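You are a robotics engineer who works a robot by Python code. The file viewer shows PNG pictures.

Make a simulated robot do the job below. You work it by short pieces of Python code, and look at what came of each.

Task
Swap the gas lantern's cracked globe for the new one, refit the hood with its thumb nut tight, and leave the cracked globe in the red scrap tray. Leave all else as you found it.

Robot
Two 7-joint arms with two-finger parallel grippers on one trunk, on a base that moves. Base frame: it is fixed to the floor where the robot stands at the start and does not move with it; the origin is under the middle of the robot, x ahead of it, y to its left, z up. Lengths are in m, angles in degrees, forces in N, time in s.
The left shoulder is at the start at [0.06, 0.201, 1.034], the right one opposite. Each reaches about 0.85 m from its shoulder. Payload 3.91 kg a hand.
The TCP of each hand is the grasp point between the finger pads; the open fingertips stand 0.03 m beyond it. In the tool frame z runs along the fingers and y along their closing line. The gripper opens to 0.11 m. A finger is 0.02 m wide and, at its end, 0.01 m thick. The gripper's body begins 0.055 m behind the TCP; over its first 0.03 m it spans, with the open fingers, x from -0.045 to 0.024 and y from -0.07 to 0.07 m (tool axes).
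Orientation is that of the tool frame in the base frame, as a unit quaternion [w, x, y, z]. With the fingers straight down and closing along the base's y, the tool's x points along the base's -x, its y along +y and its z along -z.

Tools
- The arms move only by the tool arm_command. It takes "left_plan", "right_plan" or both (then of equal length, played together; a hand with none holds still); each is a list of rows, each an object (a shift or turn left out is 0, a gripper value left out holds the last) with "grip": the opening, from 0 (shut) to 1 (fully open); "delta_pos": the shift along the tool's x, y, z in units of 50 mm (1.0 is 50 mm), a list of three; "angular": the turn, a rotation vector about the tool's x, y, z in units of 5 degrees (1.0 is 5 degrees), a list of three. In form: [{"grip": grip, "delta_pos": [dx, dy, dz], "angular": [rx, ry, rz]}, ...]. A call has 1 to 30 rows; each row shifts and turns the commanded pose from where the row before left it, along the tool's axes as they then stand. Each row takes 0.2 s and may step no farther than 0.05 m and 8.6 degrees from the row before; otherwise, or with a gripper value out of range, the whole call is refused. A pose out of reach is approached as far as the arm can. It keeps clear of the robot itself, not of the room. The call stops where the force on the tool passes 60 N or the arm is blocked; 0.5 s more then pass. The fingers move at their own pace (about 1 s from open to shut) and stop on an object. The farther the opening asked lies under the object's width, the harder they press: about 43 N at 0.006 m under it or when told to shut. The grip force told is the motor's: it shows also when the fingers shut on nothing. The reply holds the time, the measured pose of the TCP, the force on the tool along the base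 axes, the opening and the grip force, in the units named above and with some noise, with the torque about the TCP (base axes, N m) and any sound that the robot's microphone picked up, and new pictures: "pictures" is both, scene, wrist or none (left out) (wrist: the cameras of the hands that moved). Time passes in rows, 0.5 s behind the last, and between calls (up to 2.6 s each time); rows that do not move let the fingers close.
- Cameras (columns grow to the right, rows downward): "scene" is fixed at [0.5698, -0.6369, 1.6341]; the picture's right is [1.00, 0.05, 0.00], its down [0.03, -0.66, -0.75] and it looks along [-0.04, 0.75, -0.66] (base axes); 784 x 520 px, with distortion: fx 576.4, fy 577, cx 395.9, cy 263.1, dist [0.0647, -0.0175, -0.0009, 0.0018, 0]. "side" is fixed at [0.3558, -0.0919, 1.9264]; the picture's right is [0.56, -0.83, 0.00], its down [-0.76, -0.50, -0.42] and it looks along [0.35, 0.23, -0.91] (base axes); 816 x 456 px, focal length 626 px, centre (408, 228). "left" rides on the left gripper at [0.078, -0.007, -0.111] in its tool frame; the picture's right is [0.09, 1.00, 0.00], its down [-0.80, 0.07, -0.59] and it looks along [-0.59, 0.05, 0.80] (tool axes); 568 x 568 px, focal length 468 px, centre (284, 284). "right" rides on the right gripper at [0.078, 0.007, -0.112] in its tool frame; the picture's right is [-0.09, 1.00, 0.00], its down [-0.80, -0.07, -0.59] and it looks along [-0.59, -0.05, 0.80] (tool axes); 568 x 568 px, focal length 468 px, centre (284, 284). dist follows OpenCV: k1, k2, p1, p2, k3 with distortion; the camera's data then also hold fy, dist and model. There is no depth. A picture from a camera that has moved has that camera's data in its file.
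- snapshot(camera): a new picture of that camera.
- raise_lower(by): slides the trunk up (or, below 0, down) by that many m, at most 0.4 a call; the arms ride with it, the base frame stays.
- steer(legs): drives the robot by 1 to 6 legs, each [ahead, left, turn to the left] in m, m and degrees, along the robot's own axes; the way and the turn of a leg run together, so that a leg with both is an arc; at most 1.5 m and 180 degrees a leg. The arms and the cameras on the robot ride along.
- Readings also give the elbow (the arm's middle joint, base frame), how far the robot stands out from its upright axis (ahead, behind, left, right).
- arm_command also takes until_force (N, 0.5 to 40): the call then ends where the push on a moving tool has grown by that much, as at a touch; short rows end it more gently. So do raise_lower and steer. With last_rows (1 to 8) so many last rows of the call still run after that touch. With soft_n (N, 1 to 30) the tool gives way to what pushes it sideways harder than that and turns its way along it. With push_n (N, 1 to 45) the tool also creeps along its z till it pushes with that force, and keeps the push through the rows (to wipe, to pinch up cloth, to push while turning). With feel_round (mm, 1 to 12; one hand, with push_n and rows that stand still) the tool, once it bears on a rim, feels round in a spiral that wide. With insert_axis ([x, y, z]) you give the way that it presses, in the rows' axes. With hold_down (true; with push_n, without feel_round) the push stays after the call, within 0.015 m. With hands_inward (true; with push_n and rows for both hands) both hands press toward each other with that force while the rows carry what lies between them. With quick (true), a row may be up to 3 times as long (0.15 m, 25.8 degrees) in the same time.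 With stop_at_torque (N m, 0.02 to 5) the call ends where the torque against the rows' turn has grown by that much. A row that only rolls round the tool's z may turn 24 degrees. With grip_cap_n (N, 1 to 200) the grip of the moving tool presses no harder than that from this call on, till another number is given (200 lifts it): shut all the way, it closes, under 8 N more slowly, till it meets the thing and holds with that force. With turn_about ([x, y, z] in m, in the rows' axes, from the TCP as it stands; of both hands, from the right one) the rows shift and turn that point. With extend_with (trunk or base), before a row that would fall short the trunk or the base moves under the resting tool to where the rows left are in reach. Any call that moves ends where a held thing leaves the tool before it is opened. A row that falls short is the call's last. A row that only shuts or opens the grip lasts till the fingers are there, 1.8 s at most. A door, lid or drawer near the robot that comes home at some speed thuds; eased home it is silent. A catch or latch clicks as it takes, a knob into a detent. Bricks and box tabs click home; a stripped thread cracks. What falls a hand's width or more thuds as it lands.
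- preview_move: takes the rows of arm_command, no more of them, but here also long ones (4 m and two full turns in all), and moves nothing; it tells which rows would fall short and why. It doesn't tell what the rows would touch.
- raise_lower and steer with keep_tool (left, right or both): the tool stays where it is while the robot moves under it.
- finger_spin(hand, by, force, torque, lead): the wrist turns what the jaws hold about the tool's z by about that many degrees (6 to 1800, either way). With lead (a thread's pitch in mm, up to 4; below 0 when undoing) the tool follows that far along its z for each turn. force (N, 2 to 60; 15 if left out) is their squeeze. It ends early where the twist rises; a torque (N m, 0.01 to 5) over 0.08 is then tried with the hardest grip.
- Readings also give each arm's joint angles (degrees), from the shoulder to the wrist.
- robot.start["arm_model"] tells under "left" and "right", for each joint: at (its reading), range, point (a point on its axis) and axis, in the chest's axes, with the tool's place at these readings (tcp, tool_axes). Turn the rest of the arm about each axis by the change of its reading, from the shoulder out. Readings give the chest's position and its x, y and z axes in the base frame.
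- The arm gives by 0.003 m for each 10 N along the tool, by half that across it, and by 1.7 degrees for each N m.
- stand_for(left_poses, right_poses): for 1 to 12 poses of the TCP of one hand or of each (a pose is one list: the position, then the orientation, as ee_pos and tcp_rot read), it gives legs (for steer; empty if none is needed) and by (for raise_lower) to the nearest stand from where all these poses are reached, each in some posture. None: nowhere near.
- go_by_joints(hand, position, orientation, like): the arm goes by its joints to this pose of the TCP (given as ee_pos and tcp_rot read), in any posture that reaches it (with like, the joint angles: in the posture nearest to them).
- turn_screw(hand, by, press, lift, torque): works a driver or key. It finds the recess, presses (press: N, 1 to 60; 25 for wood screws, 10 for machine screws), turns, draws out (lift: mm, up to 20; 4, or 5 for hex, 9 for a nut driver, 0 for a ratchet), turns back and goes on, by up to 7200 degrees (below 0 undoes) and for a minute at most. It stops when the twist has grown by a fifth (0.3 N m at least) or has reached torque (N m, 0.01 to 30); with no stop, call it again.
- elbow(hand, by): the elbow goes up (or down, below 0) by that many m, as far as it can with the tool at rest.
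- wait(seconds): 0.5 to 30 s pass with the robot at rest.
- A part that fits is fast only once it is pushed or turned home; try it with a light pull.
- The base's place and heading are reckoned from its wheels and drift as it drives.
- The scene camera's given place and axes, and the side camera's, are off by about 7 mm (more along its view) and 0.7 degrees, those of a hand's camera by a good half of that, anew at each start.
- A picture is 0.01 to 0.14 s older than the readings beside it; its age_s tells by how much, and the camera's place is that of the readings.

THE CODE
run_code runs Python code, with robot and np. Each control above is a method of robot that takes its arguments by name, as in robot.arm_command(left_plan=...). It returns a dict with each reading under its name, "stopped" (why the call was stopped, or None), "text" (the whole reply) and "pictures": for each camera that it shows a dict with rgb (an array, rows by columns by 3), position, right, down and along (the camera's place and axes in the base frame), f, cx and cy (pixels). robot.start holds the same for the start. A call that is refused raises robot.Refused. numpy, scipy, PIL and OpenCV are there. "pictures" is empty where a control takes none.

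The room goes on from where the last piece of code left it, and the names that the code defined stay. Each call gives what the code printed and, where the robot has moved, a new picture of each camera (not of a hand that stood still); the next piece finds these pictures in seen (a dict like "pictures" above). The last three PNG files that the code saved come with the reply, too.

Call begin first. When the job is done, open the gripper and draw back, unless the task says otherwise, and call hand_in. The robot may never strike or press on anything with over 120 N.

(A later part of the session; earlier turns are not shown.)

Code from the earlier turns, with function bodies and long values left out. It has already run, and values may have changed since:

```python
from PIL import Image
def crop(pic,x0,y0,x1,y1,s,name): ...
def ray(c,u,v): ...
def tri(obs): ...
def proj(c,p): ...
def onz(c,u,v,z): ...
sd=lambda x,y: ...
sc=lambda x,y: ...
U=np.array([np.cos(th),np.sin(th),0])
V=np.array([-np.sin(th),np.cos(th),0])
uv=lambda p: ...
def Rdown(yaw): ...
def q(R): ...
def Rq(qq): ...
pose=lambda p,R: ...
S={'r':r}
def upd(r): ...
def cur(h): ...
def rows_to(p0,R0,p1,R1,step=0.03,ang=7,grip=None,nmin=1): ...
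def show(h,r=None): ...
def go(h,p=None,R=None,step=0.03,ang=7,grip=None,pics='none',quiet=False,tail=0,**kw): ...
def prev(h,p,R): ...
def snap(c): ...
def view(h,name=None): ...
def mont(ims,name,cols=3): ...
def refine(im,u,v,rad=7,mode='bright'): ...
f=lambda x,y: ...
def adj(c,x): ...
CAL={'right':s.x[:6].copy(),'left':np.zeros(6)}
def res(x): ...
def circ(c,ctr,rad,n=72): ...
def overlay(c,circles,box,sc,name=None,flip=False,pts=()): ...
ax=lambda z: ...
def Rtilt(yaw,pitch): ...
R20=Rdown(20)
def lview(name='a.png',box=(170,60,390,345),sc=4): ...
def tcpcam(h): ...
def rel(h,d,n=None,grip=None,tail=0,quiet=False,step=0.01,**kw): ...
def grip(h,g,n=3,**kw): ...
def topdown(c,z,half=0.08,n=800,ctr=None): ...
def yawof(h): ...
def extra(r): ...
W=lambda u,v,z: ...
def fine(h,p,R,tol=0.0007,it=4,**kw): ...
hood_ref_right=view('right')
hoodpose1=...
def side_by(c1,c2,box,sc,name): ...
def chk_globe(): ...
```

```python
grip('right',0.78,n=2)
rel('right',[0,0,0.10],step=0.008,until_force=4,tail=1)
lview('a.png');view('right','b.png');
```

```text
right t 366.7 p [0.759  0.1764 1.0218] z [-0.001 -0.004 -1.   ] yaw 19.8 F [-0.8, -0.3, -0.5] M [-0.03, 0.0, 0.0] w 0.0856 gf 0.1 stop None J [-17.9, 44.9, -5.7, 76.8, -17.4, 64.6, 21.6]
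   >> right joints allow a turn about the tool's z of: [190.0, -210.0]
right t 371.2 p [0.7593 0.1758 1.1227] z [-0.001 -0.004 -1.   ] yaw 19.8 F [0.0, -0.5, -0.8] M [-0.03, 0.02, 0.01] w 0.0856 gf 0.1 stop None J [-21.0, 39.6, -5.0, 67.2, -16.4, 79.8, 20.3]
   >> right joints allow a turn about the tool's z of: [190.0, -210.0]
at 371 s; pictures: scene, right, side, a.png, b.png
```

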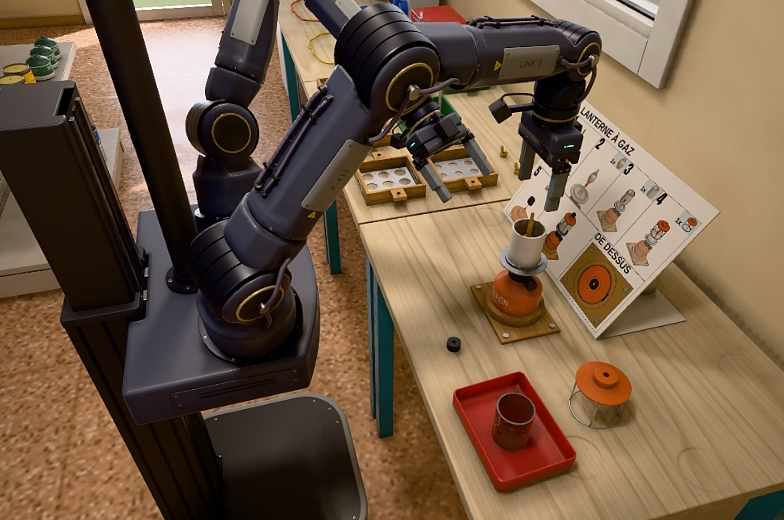

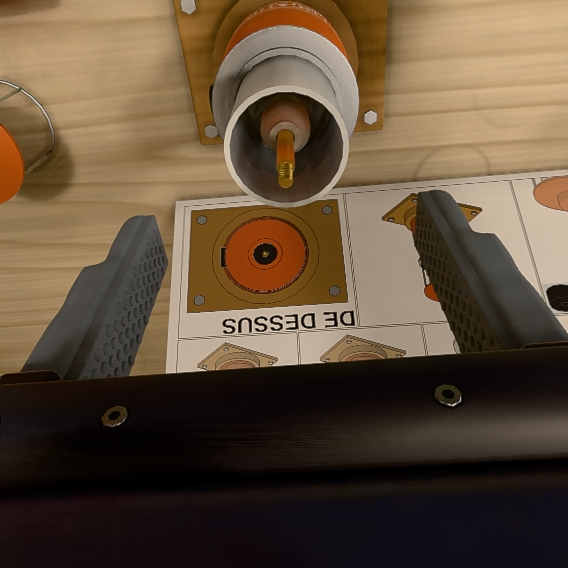

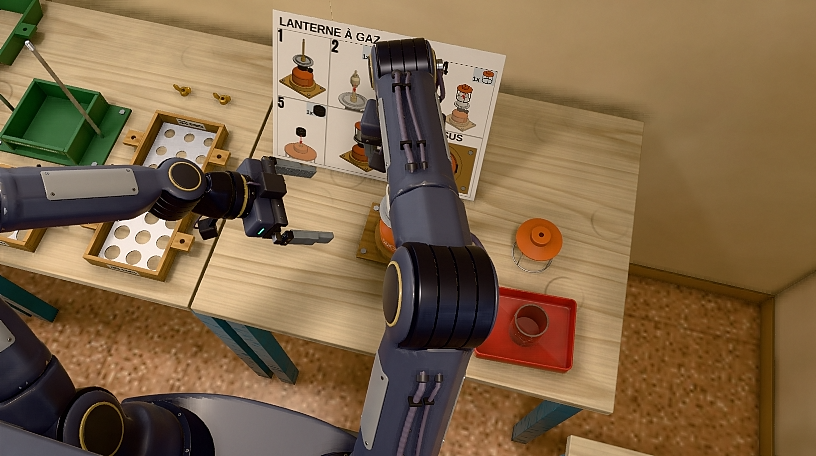

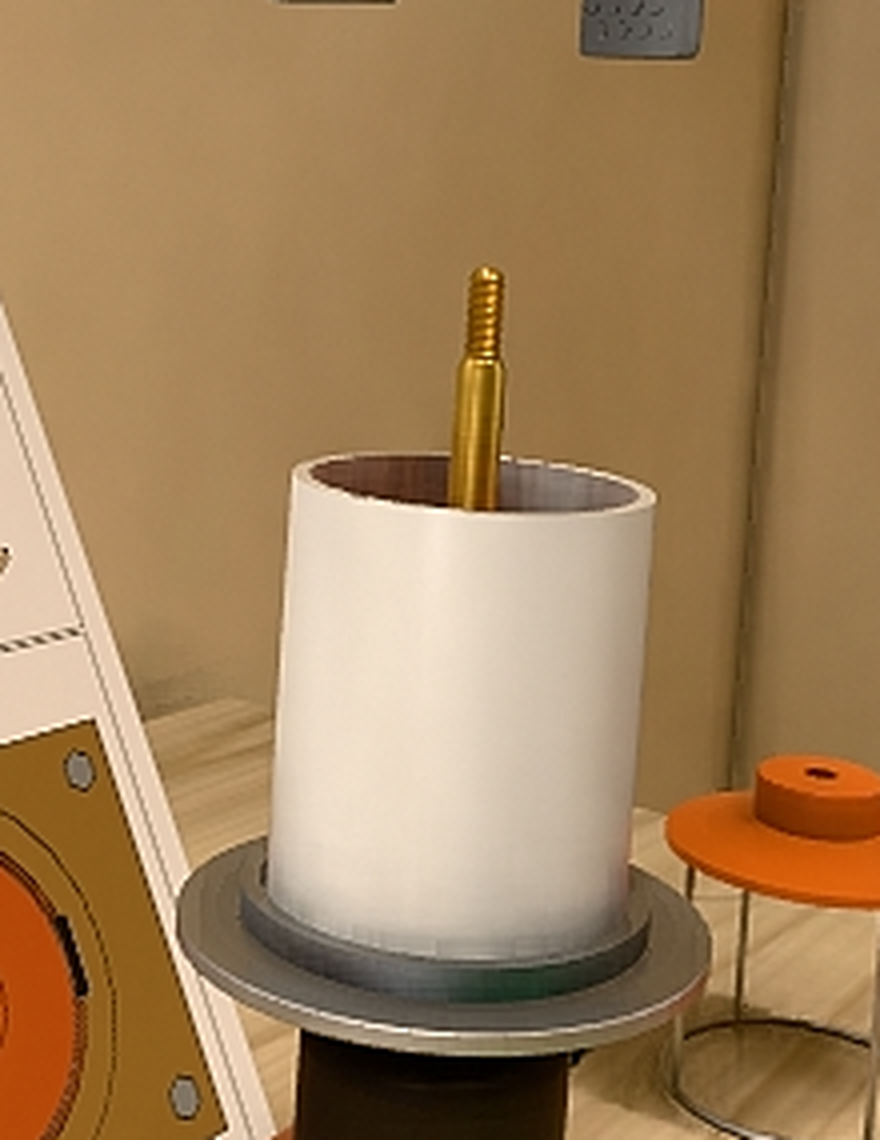

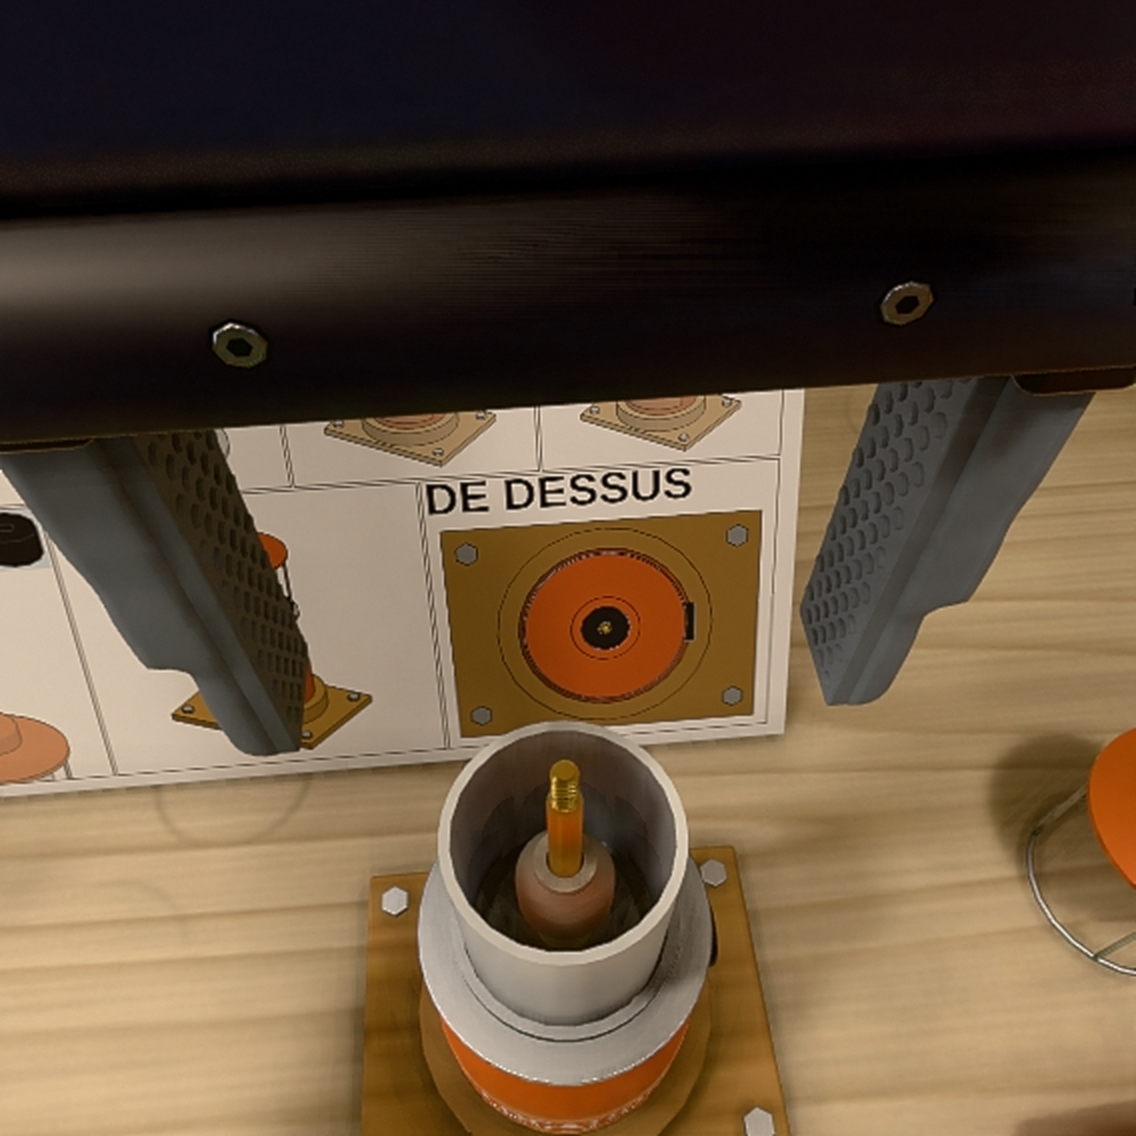

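```python
hp=hoodpose1[0].copy();print(hp)
go('right',[hp[0],hp[1],1.12],R20,grip=0.55,step=0.025,quiet=True)
go('right',[hp[0],hp[1],0.965],R20,step=0.02,quiet=True,tail=2)
fine('right',[hp[0],hp[1],0.965],R20,tol=0.001,it=3)
rel('right',[0,0,0.9288-cur('right')[0][2]],step=0.003,until_force=3,tail=2)
upd(robot.wait(seconds=0.6));show('right')
h1=view('right');side_by(h1,hood_ref_right,(160,50,420,330),2.4,'a.png')
```

```text
[ 0.87   -0.0456  0.9288]
right t 378.7 p [ 0.8705 -0.0454  0.9647] z [ 0.002  0.    -1.   ] yaw 19.9 F [0.2, 0.6, -0.3] M [-0.02, 0.01, -0.01] w 0.0603 gf 0.0 stop None J [9.0, 47.2, -8.5, 66.4, -14.9, 62.1, -8.7]
right t 381.7 p [ 0.8698 -0.0469  0.9278] z [ 0.002  0.    -1.   ] yaw 19.9 F [0.2, -0.1, -0.4] M [0.01, 0.02, -0.02] w 0.0603 gf 0.1 stop None J [10.3, 50.3, -8.7, 67.5, -15.0, 57.7, -8.7]
   >> right joints allow a turn about the tool's z of: [210.0, -180.0]
right t 382.3 p [ 0.8699 -0.0468  0.928 ] z [ 0.002  0.    -1.   ] yaw 19.9 F [1.0, 0.8, 1.0] M [-0.01, 0.01, 0.0] w 0.0603 gf 0.0 stop None J [10.3, 50.2, -8.7, 67.5, -15.0, 57.7, -8.7]
at 382 s; pictures: scene, right, side, a.png
```

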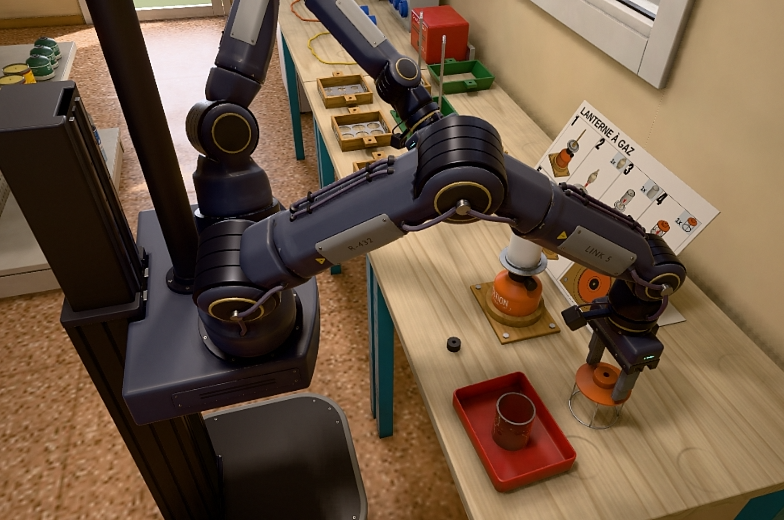

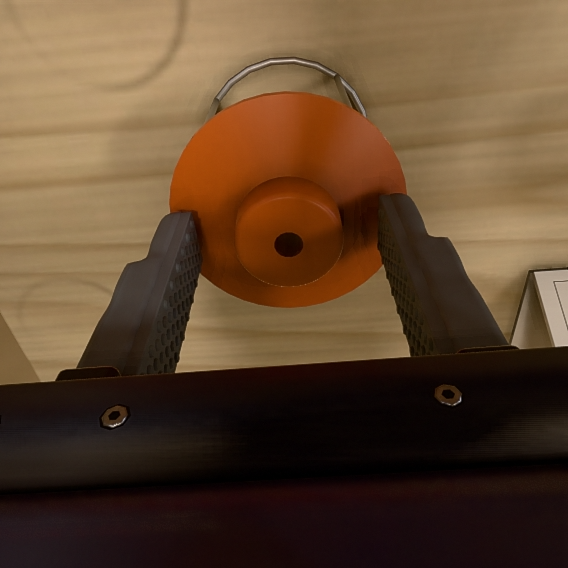

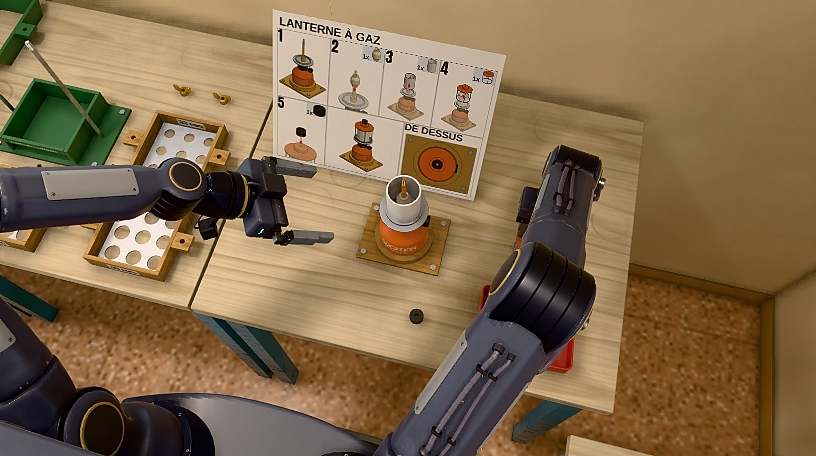

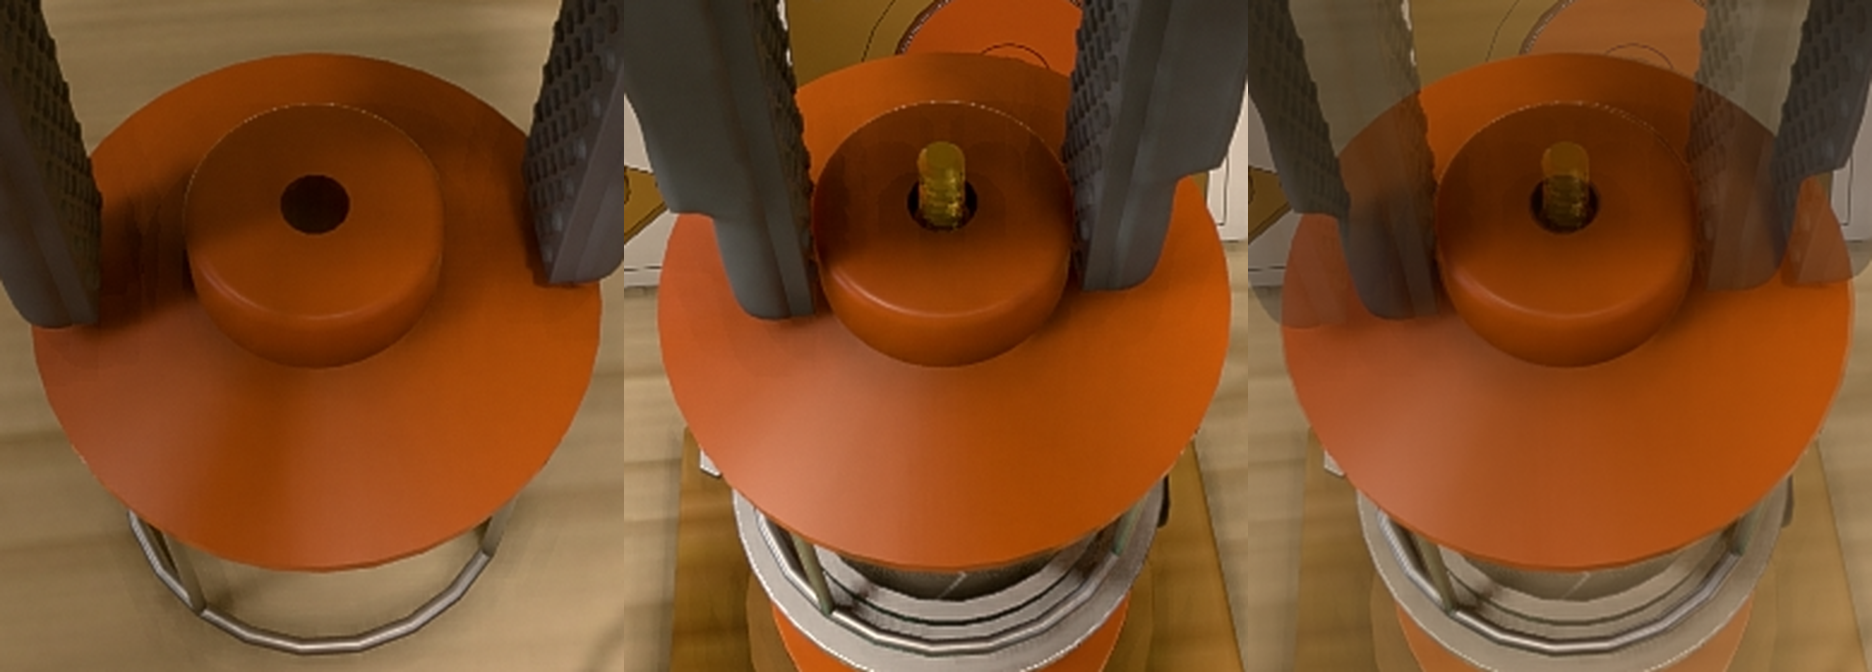

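```python
grip('right',0.36,n=1,grip_cap_n=8)
grip('right',0,n=3,grip_cap_n=8)
grip('right',0,n=3,grip_cap_n=35)
rel('right',[0,0,0.02],step=0.004,quiet=True)
go('right',[hp[0],hp[1],1.195],R20,step=0.02,quiet=True)
go('right',ax(1.195),R20,step=0.015,quiet=True,tail=2)
fine('right',ax(1.185),R20,tol=0.001,it=3)
h2=view('right');side_by(h2,hood_ref_right,(160,50,420,330),2.4,'b.png')
rel('right',[0,0,-0.048],step=0.004,until_force=2,tail=2)
lview('a.png');
```

```text
right t 384.9 p [ 0.8698 -0.0466  0.9299] z [ 0.  0. -1.] yaw 19.9 F [0.2, -0.2, 0.1] M [0.0, -0.02, 0.02] w 0.0406 gf 0.0 stop None J [10.3, 50.4, -8.7, 67.1, -14.9, 58.1, -8.7]
   >> right joints allow a turn about the tool's z of: [210.0, -180.0]
right t 386.7 p [ 0.87   -0.0467  0.9277] z [ 0.006  0.001 -1.   ] yaw 20.0 F [-0.1, 0.0, -0.2] M [0.05, 0.02, -0.01] w 0.0357 gf 8.6 stop None J [10.3, 50.3, -8.7, 67.4, -15.0, 57.5, -8.7]
   >> right joints allow a turn about the tool's z of: [210.0, -180.0]
right t 387.6 p [ 0.8701 -0.0467  0.9277] z [ 0.004  0.001 -1.   ] yaw 20.0 F [0.3, -0.2, 0.1] M [0.03, -0.04, 0.03] w 0.0351 gf 31.8 stop None J [10.3, 50.4, -8.7, 67.3, -15.0, 57.6, -8.7]
   >> right joints allow a turn about the tool's z of: [210.0, -180.0]
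right t 399.3 p [0.7599 0.1768 1.1832] z [-0.002 -0.    -1.   ] yaw 19.9 F [-0.4, -0.7, -1.1] M [-0.01, 0.03, 0.0] w 0.0351 gf 31.5 stop None J [-23.1, 38.6, -5.6, 58.1, -15.5, 90.1, 18.9]
   >> right joints allow a turn about the tool's z of: [170.0, -200.0]
right t 402.2 p [0.7595 0.1747 1.136 ] z [-0.004 -0.001 -1.   ] yaw 19.9 F [-0.6, 0.1, -0.6] M [-0.01, 0.02, 0.0] w 0.0351 gf 31.9 stop None J [-21.7, 39.1, -5.8, 65.6, -15.6, 81.9, 19.6]
   >> right joints allow a turn about the tool's z of: [190.0, -210.0]
at 402 s; pictures: scene, right, side, b.png, a.png
```

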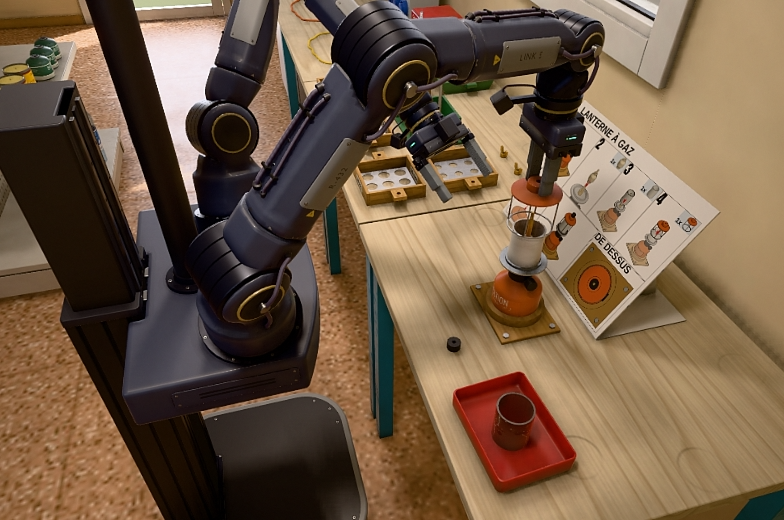

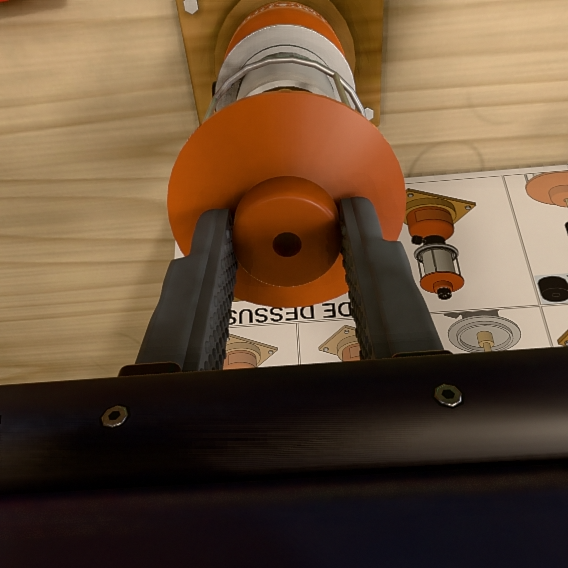

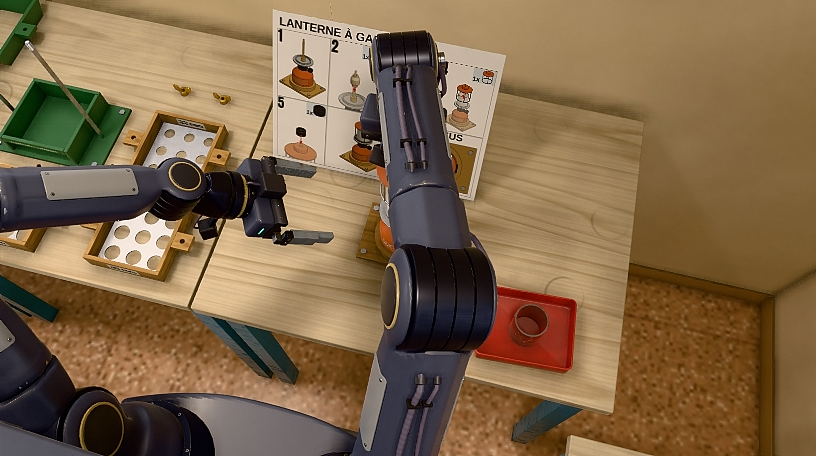

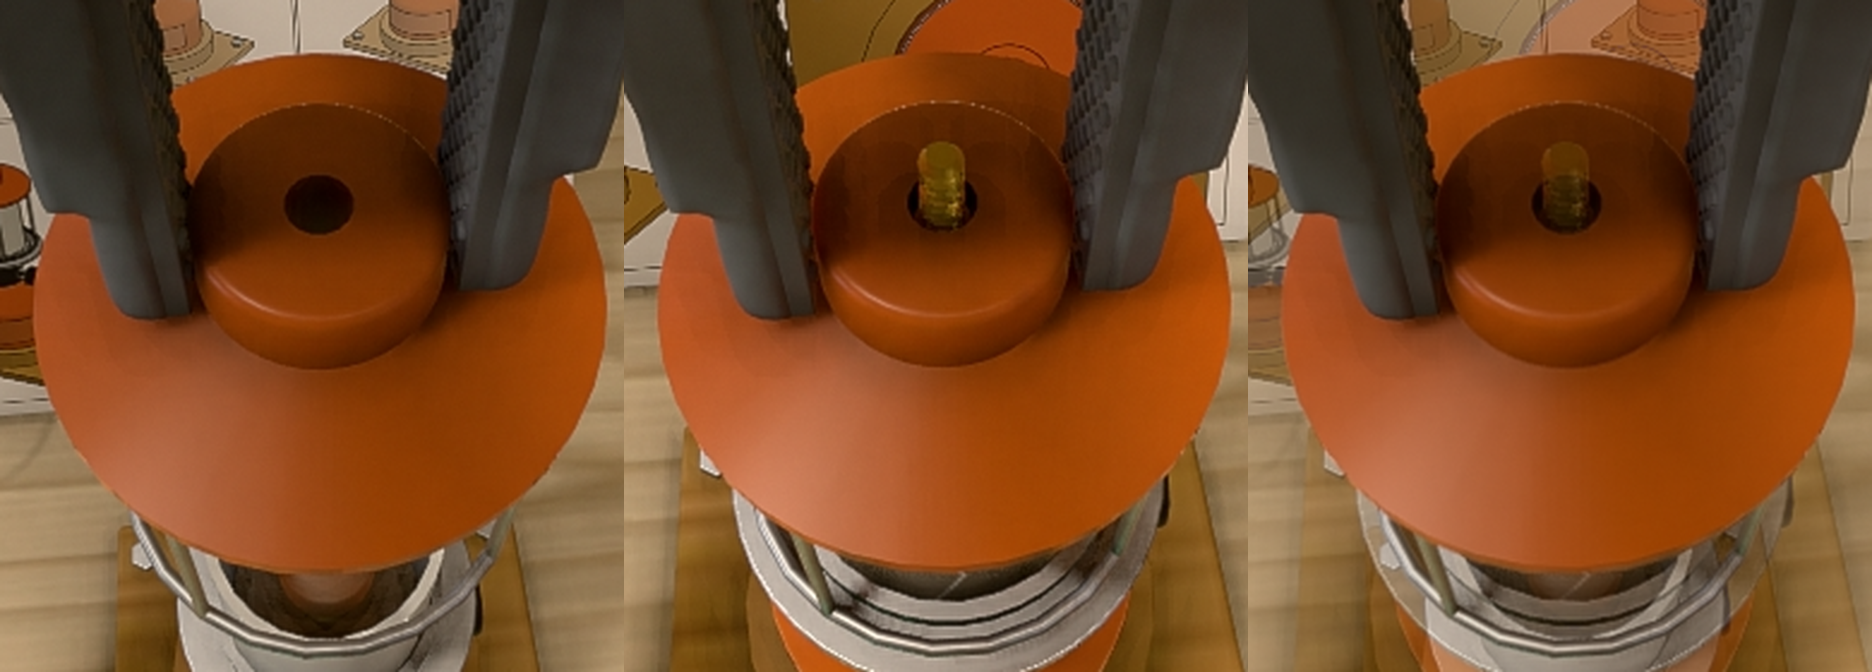

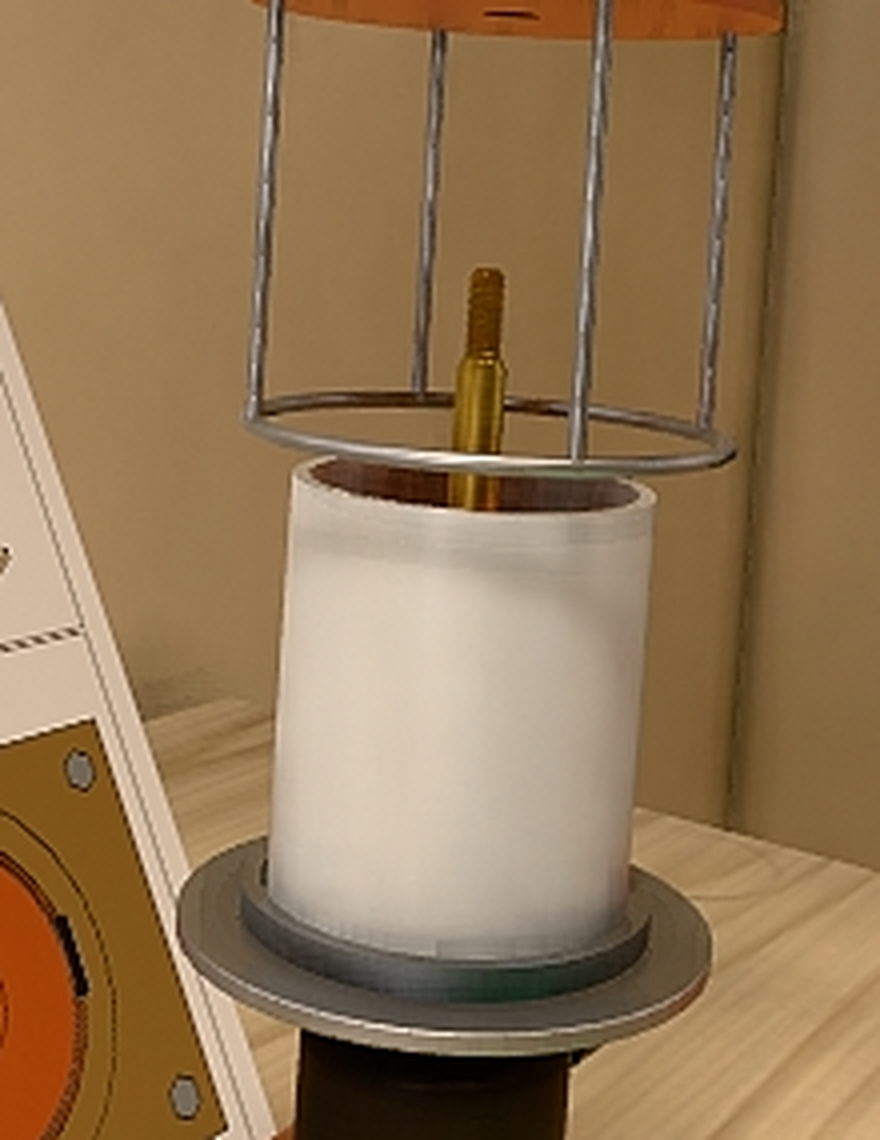

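```python
Lr=np.array([-0.643,-0.766,0])
rel('right',-0.001*Lr+[0,0,1.0995-cur('right')[0][2]],step=0.003,until_force=2,tail=2)
upd(robot.wait(seconds=0.6));show('right');print(tcpcam('right'))
def chk_hood():
    cl=view('left');cr=view('right')
    Image.fromarray(cl['rgb']).crop((190,215,350,335)).resize((1280,960),Image.LANCZOS).rotate(180).save('a.png')
    p,R=cur('right');z=p[2]-0.0185
    Image.fromarray(overlay(adj(cr,CAL['right']),[(ax(0.9495),.0447),(ax(0.9555),.0335)],(170,20,410,320),3.5,flip=True)).save('b.png')
chk_hood()
```

```text
right t 405.4 p [0.7602 0.1751 1.1005] z [-0.004 -0.001 -1.   ] yaw 19.9 F [0.5, 0.2, -1.3] M [-0.01, 0.01, -0.01] w 0.0351 gf 32.3 stop None J [-20.6, 40.3, -6.1, 69.9, -15.8, 76.3, 19.9]
   >> right joints allow a turn about the tool's z of: [190.0, -210.0]
right t 406.0 p [0.7602 0.1752 1.1007] z [-0.004 -0.001 -1.   ] yaw 19.9 F [-0.1, 0.5, 0.0] M [0.03, 0.0, 0.0] w 0.0351 gf 31.8 stop None J [-20.6, 40.3, -6.1, 69.8, -15.7, 76.3, 19.9]
[0.7596 0.1755 1.0999]
at 406 s; pictures: scene, right, side, a.png, b.png
```

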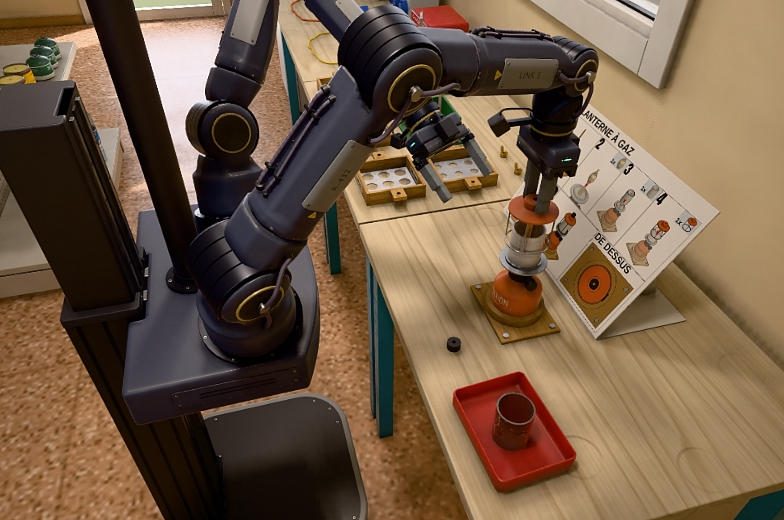

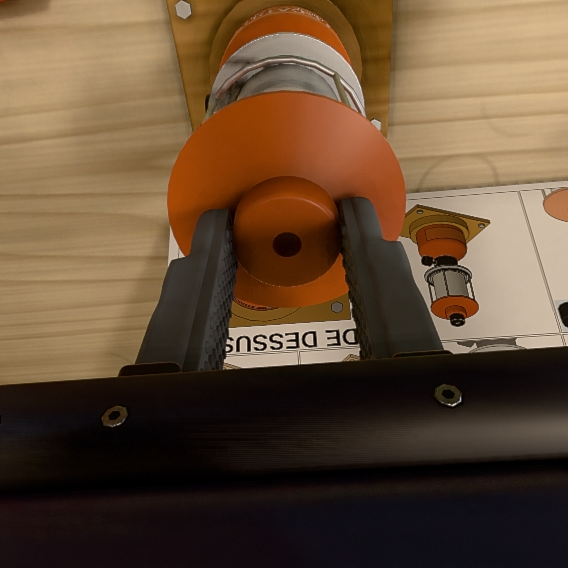

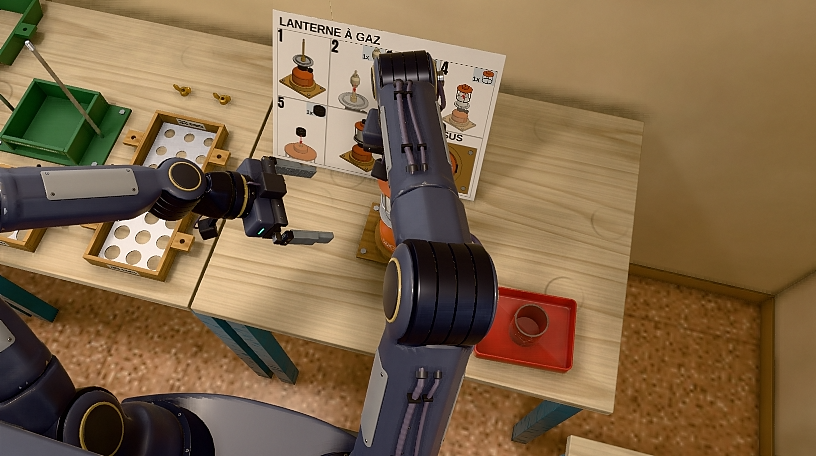

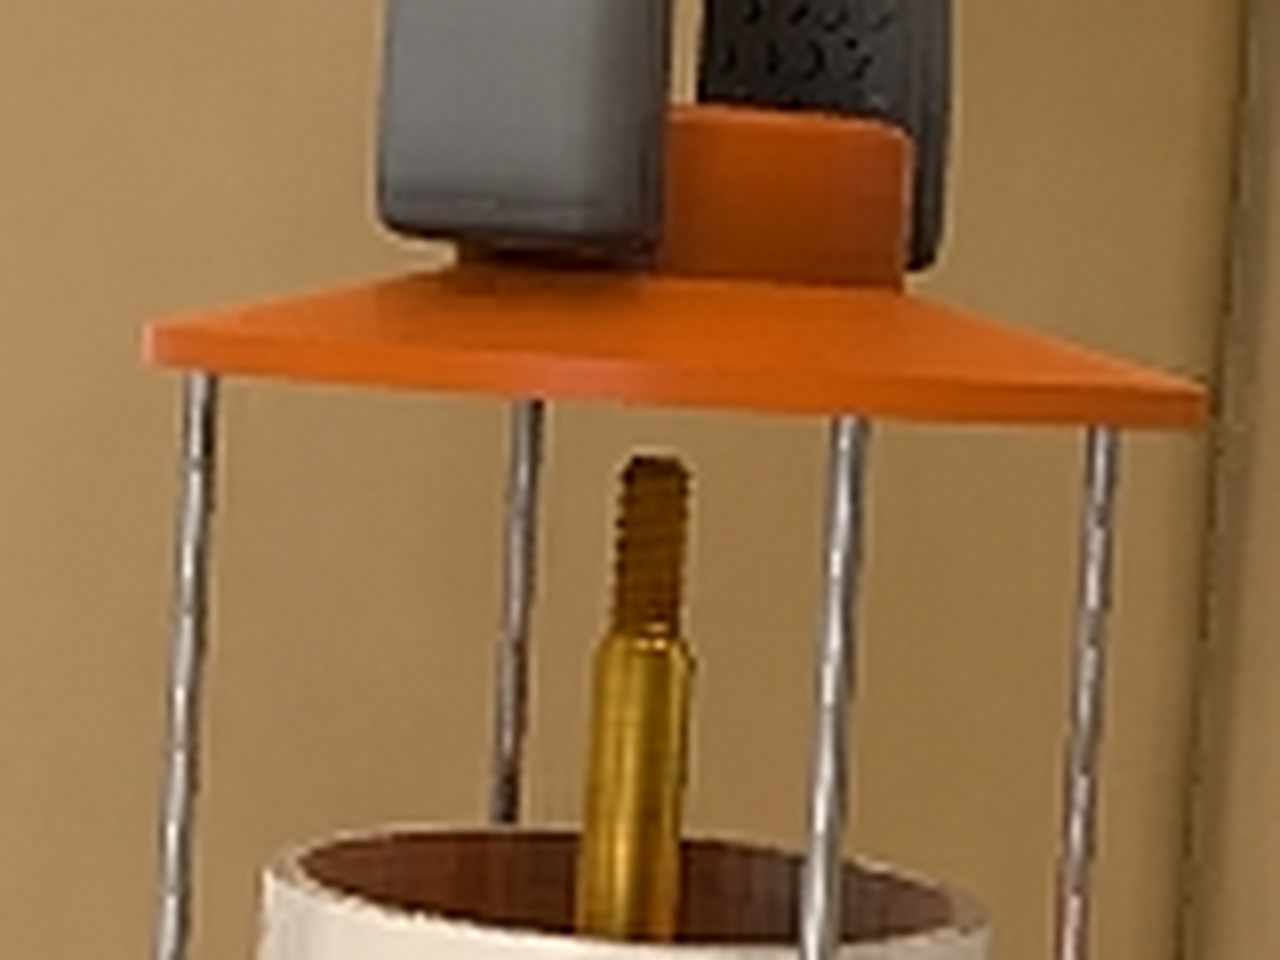

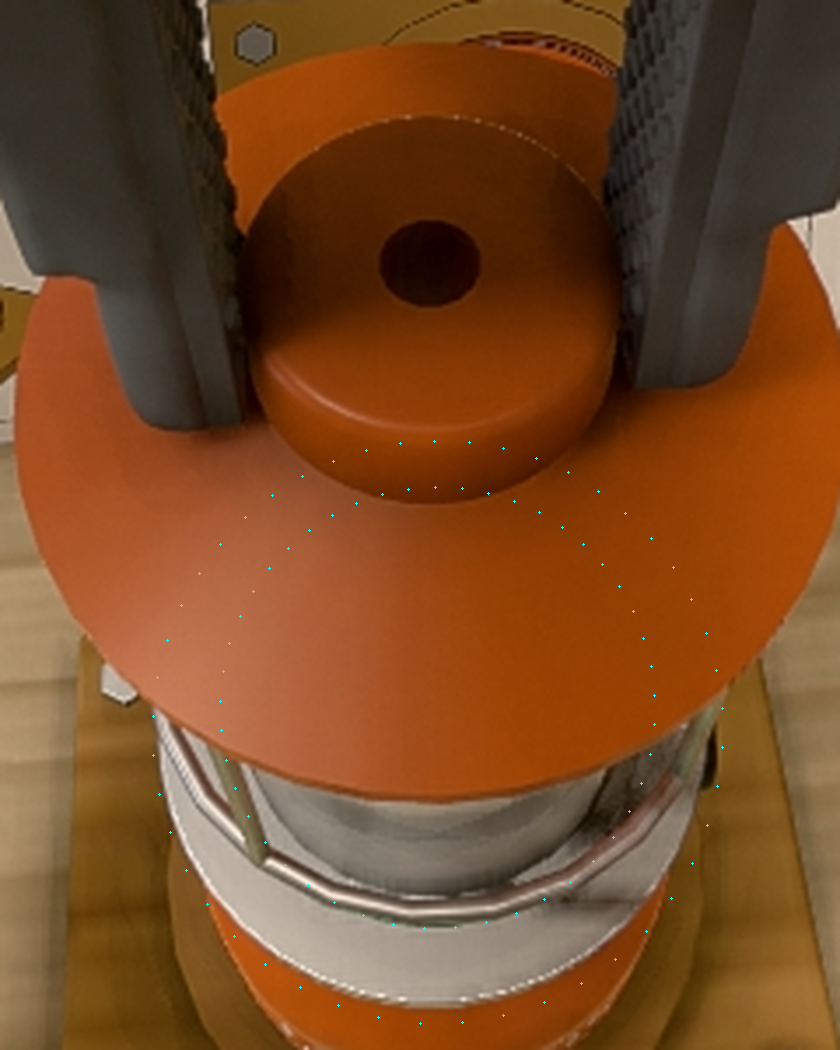

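```python
rel('right',0.0009*V+0.0008*U+[0,0,-0.002],n=2,tail=3)
upd(robot.wait(seconds=0.6));print(tcpcam('right'))
chk_hood()
```

```text
right t 407.1 p [0.7598 0.1752 1.0984] z [-0.004 -0.001 -1.   ] yaw 19.9 F [-1.0, -0.5, -0.8] M [0.02, -0.03, -0.01] w 0.0351 gf 32.0 stop None J [-20.6, 40.5, -6.1, 70.0, -15.8, 75.9, 20.0]
   >> right joints allow a turn about the tool's z of: [190.0, -210.0]
[0.7604 0.175  1.0968]
at 408 s; pictures: scene, side, a.png, b.png
```

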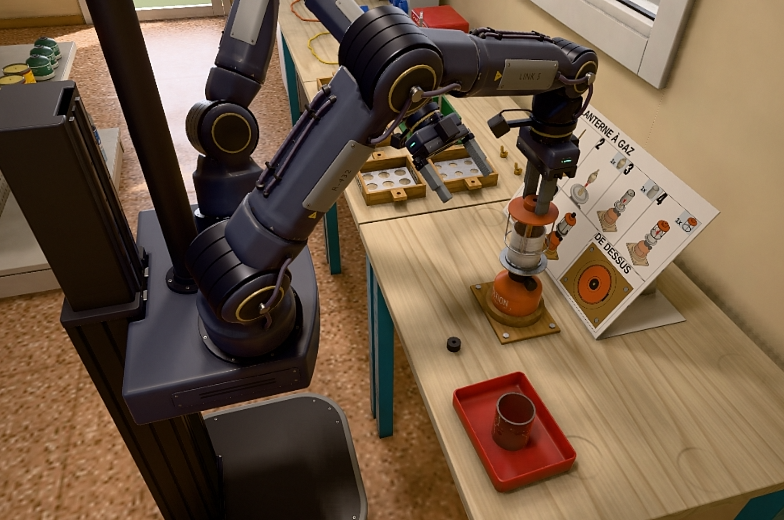

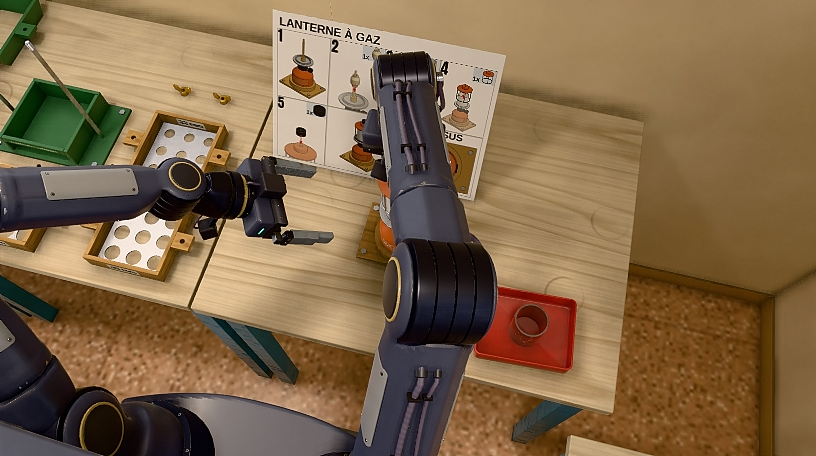

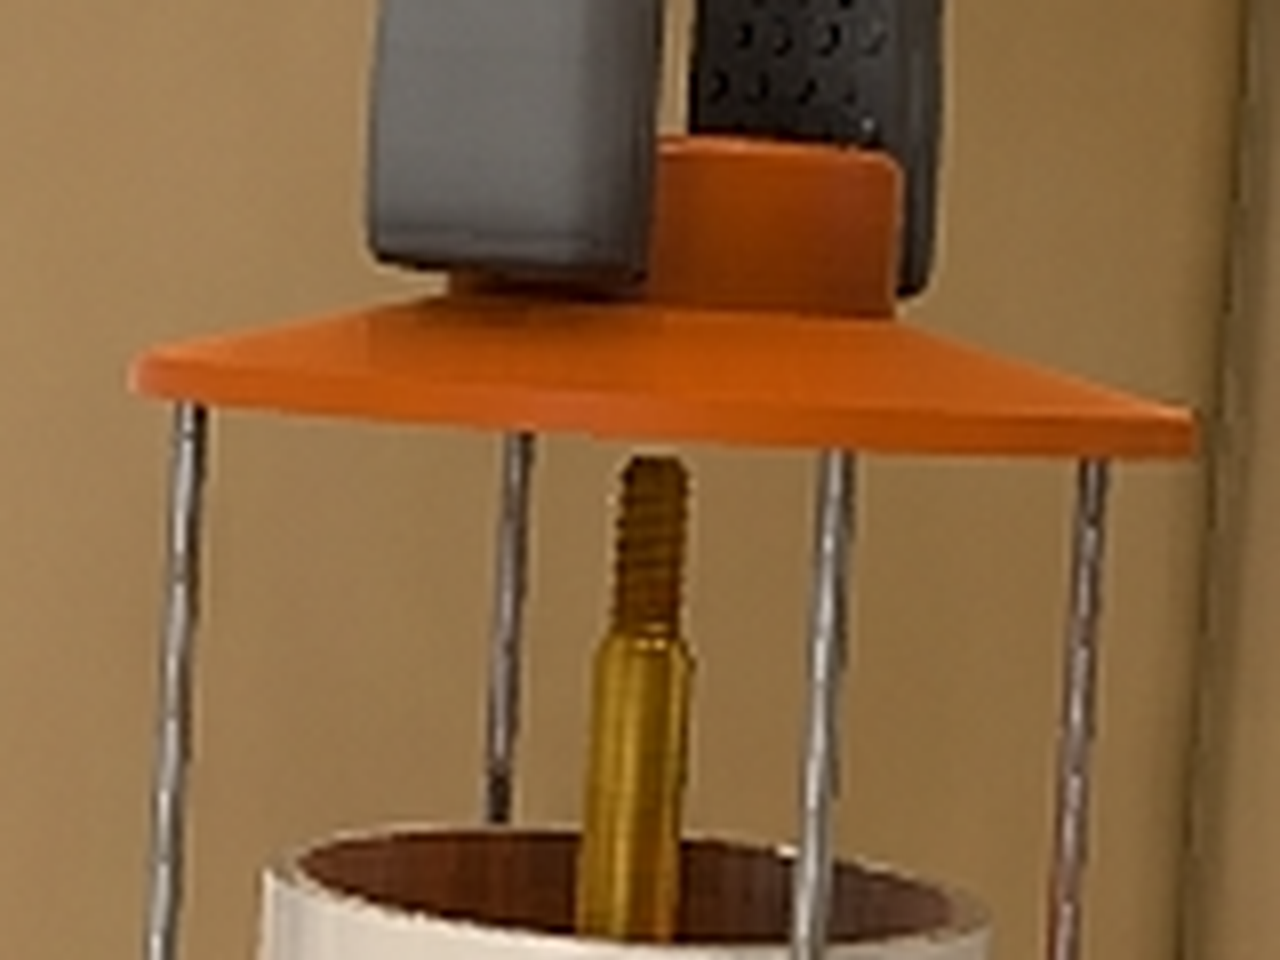

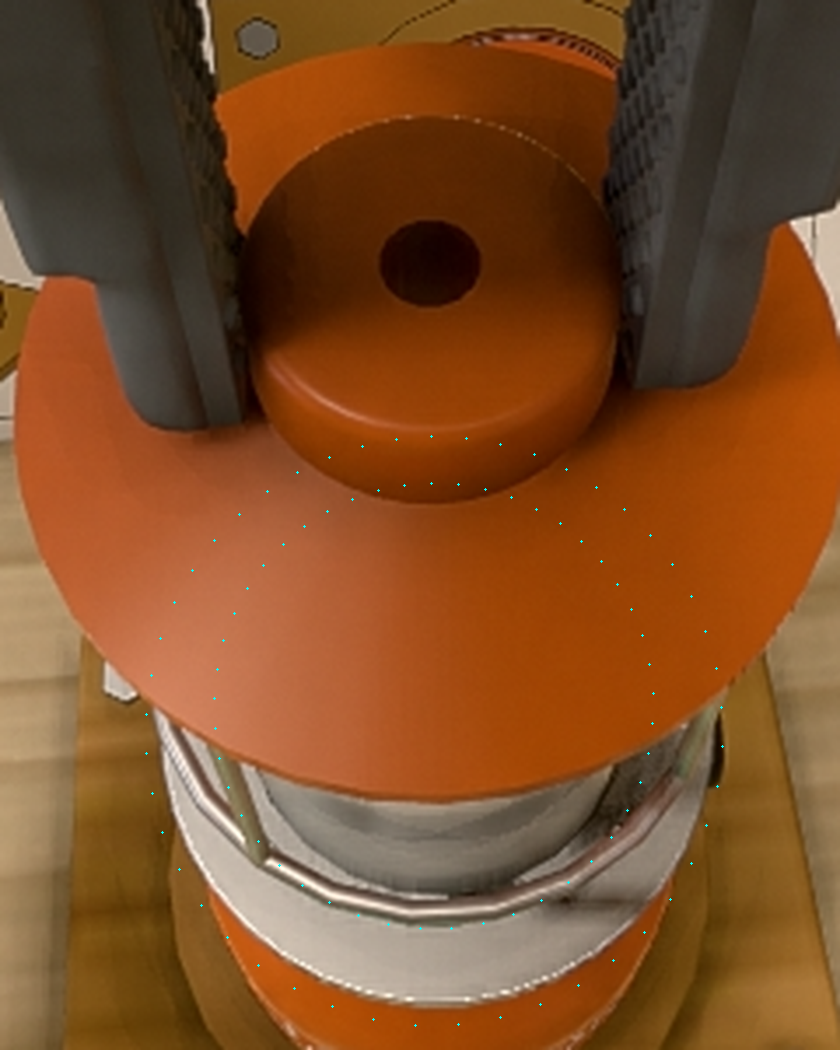

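```python
r=rel('right',[0,0,-0.028],step=0.001,until_force=3,tail=2)
upd(robot.wait(seconds=0.6));print(tcpcam('right'),S['r']['right_mean force'])
lview('a.png');c=view('right');Image.fromarray(topdown(c,cur('right')[0][2]-0.0185,0.03,700)).save('b.png')
```

```text
right t 413.9 p [0.7612 0.1742 1.0701] z [-0.004 -0.001 -1.   ] yaw 19.9 F [0.1, -0.2, -0.9] M [-0.02, 0.0, 0.0] w 0.0351 gf 31.9 stop None J [-19.7, 42.0, -6.3, 72.6, -15.9, 71.7, 20.1]
   >> right joints allow a turn about the tool's z of: [190.0, -210.0]
[0.7618 0.1759 1.0687] [-0.43, 0.12, -0.99]
at 415 s; pictures: scene, right, side, a.png, b.png
```

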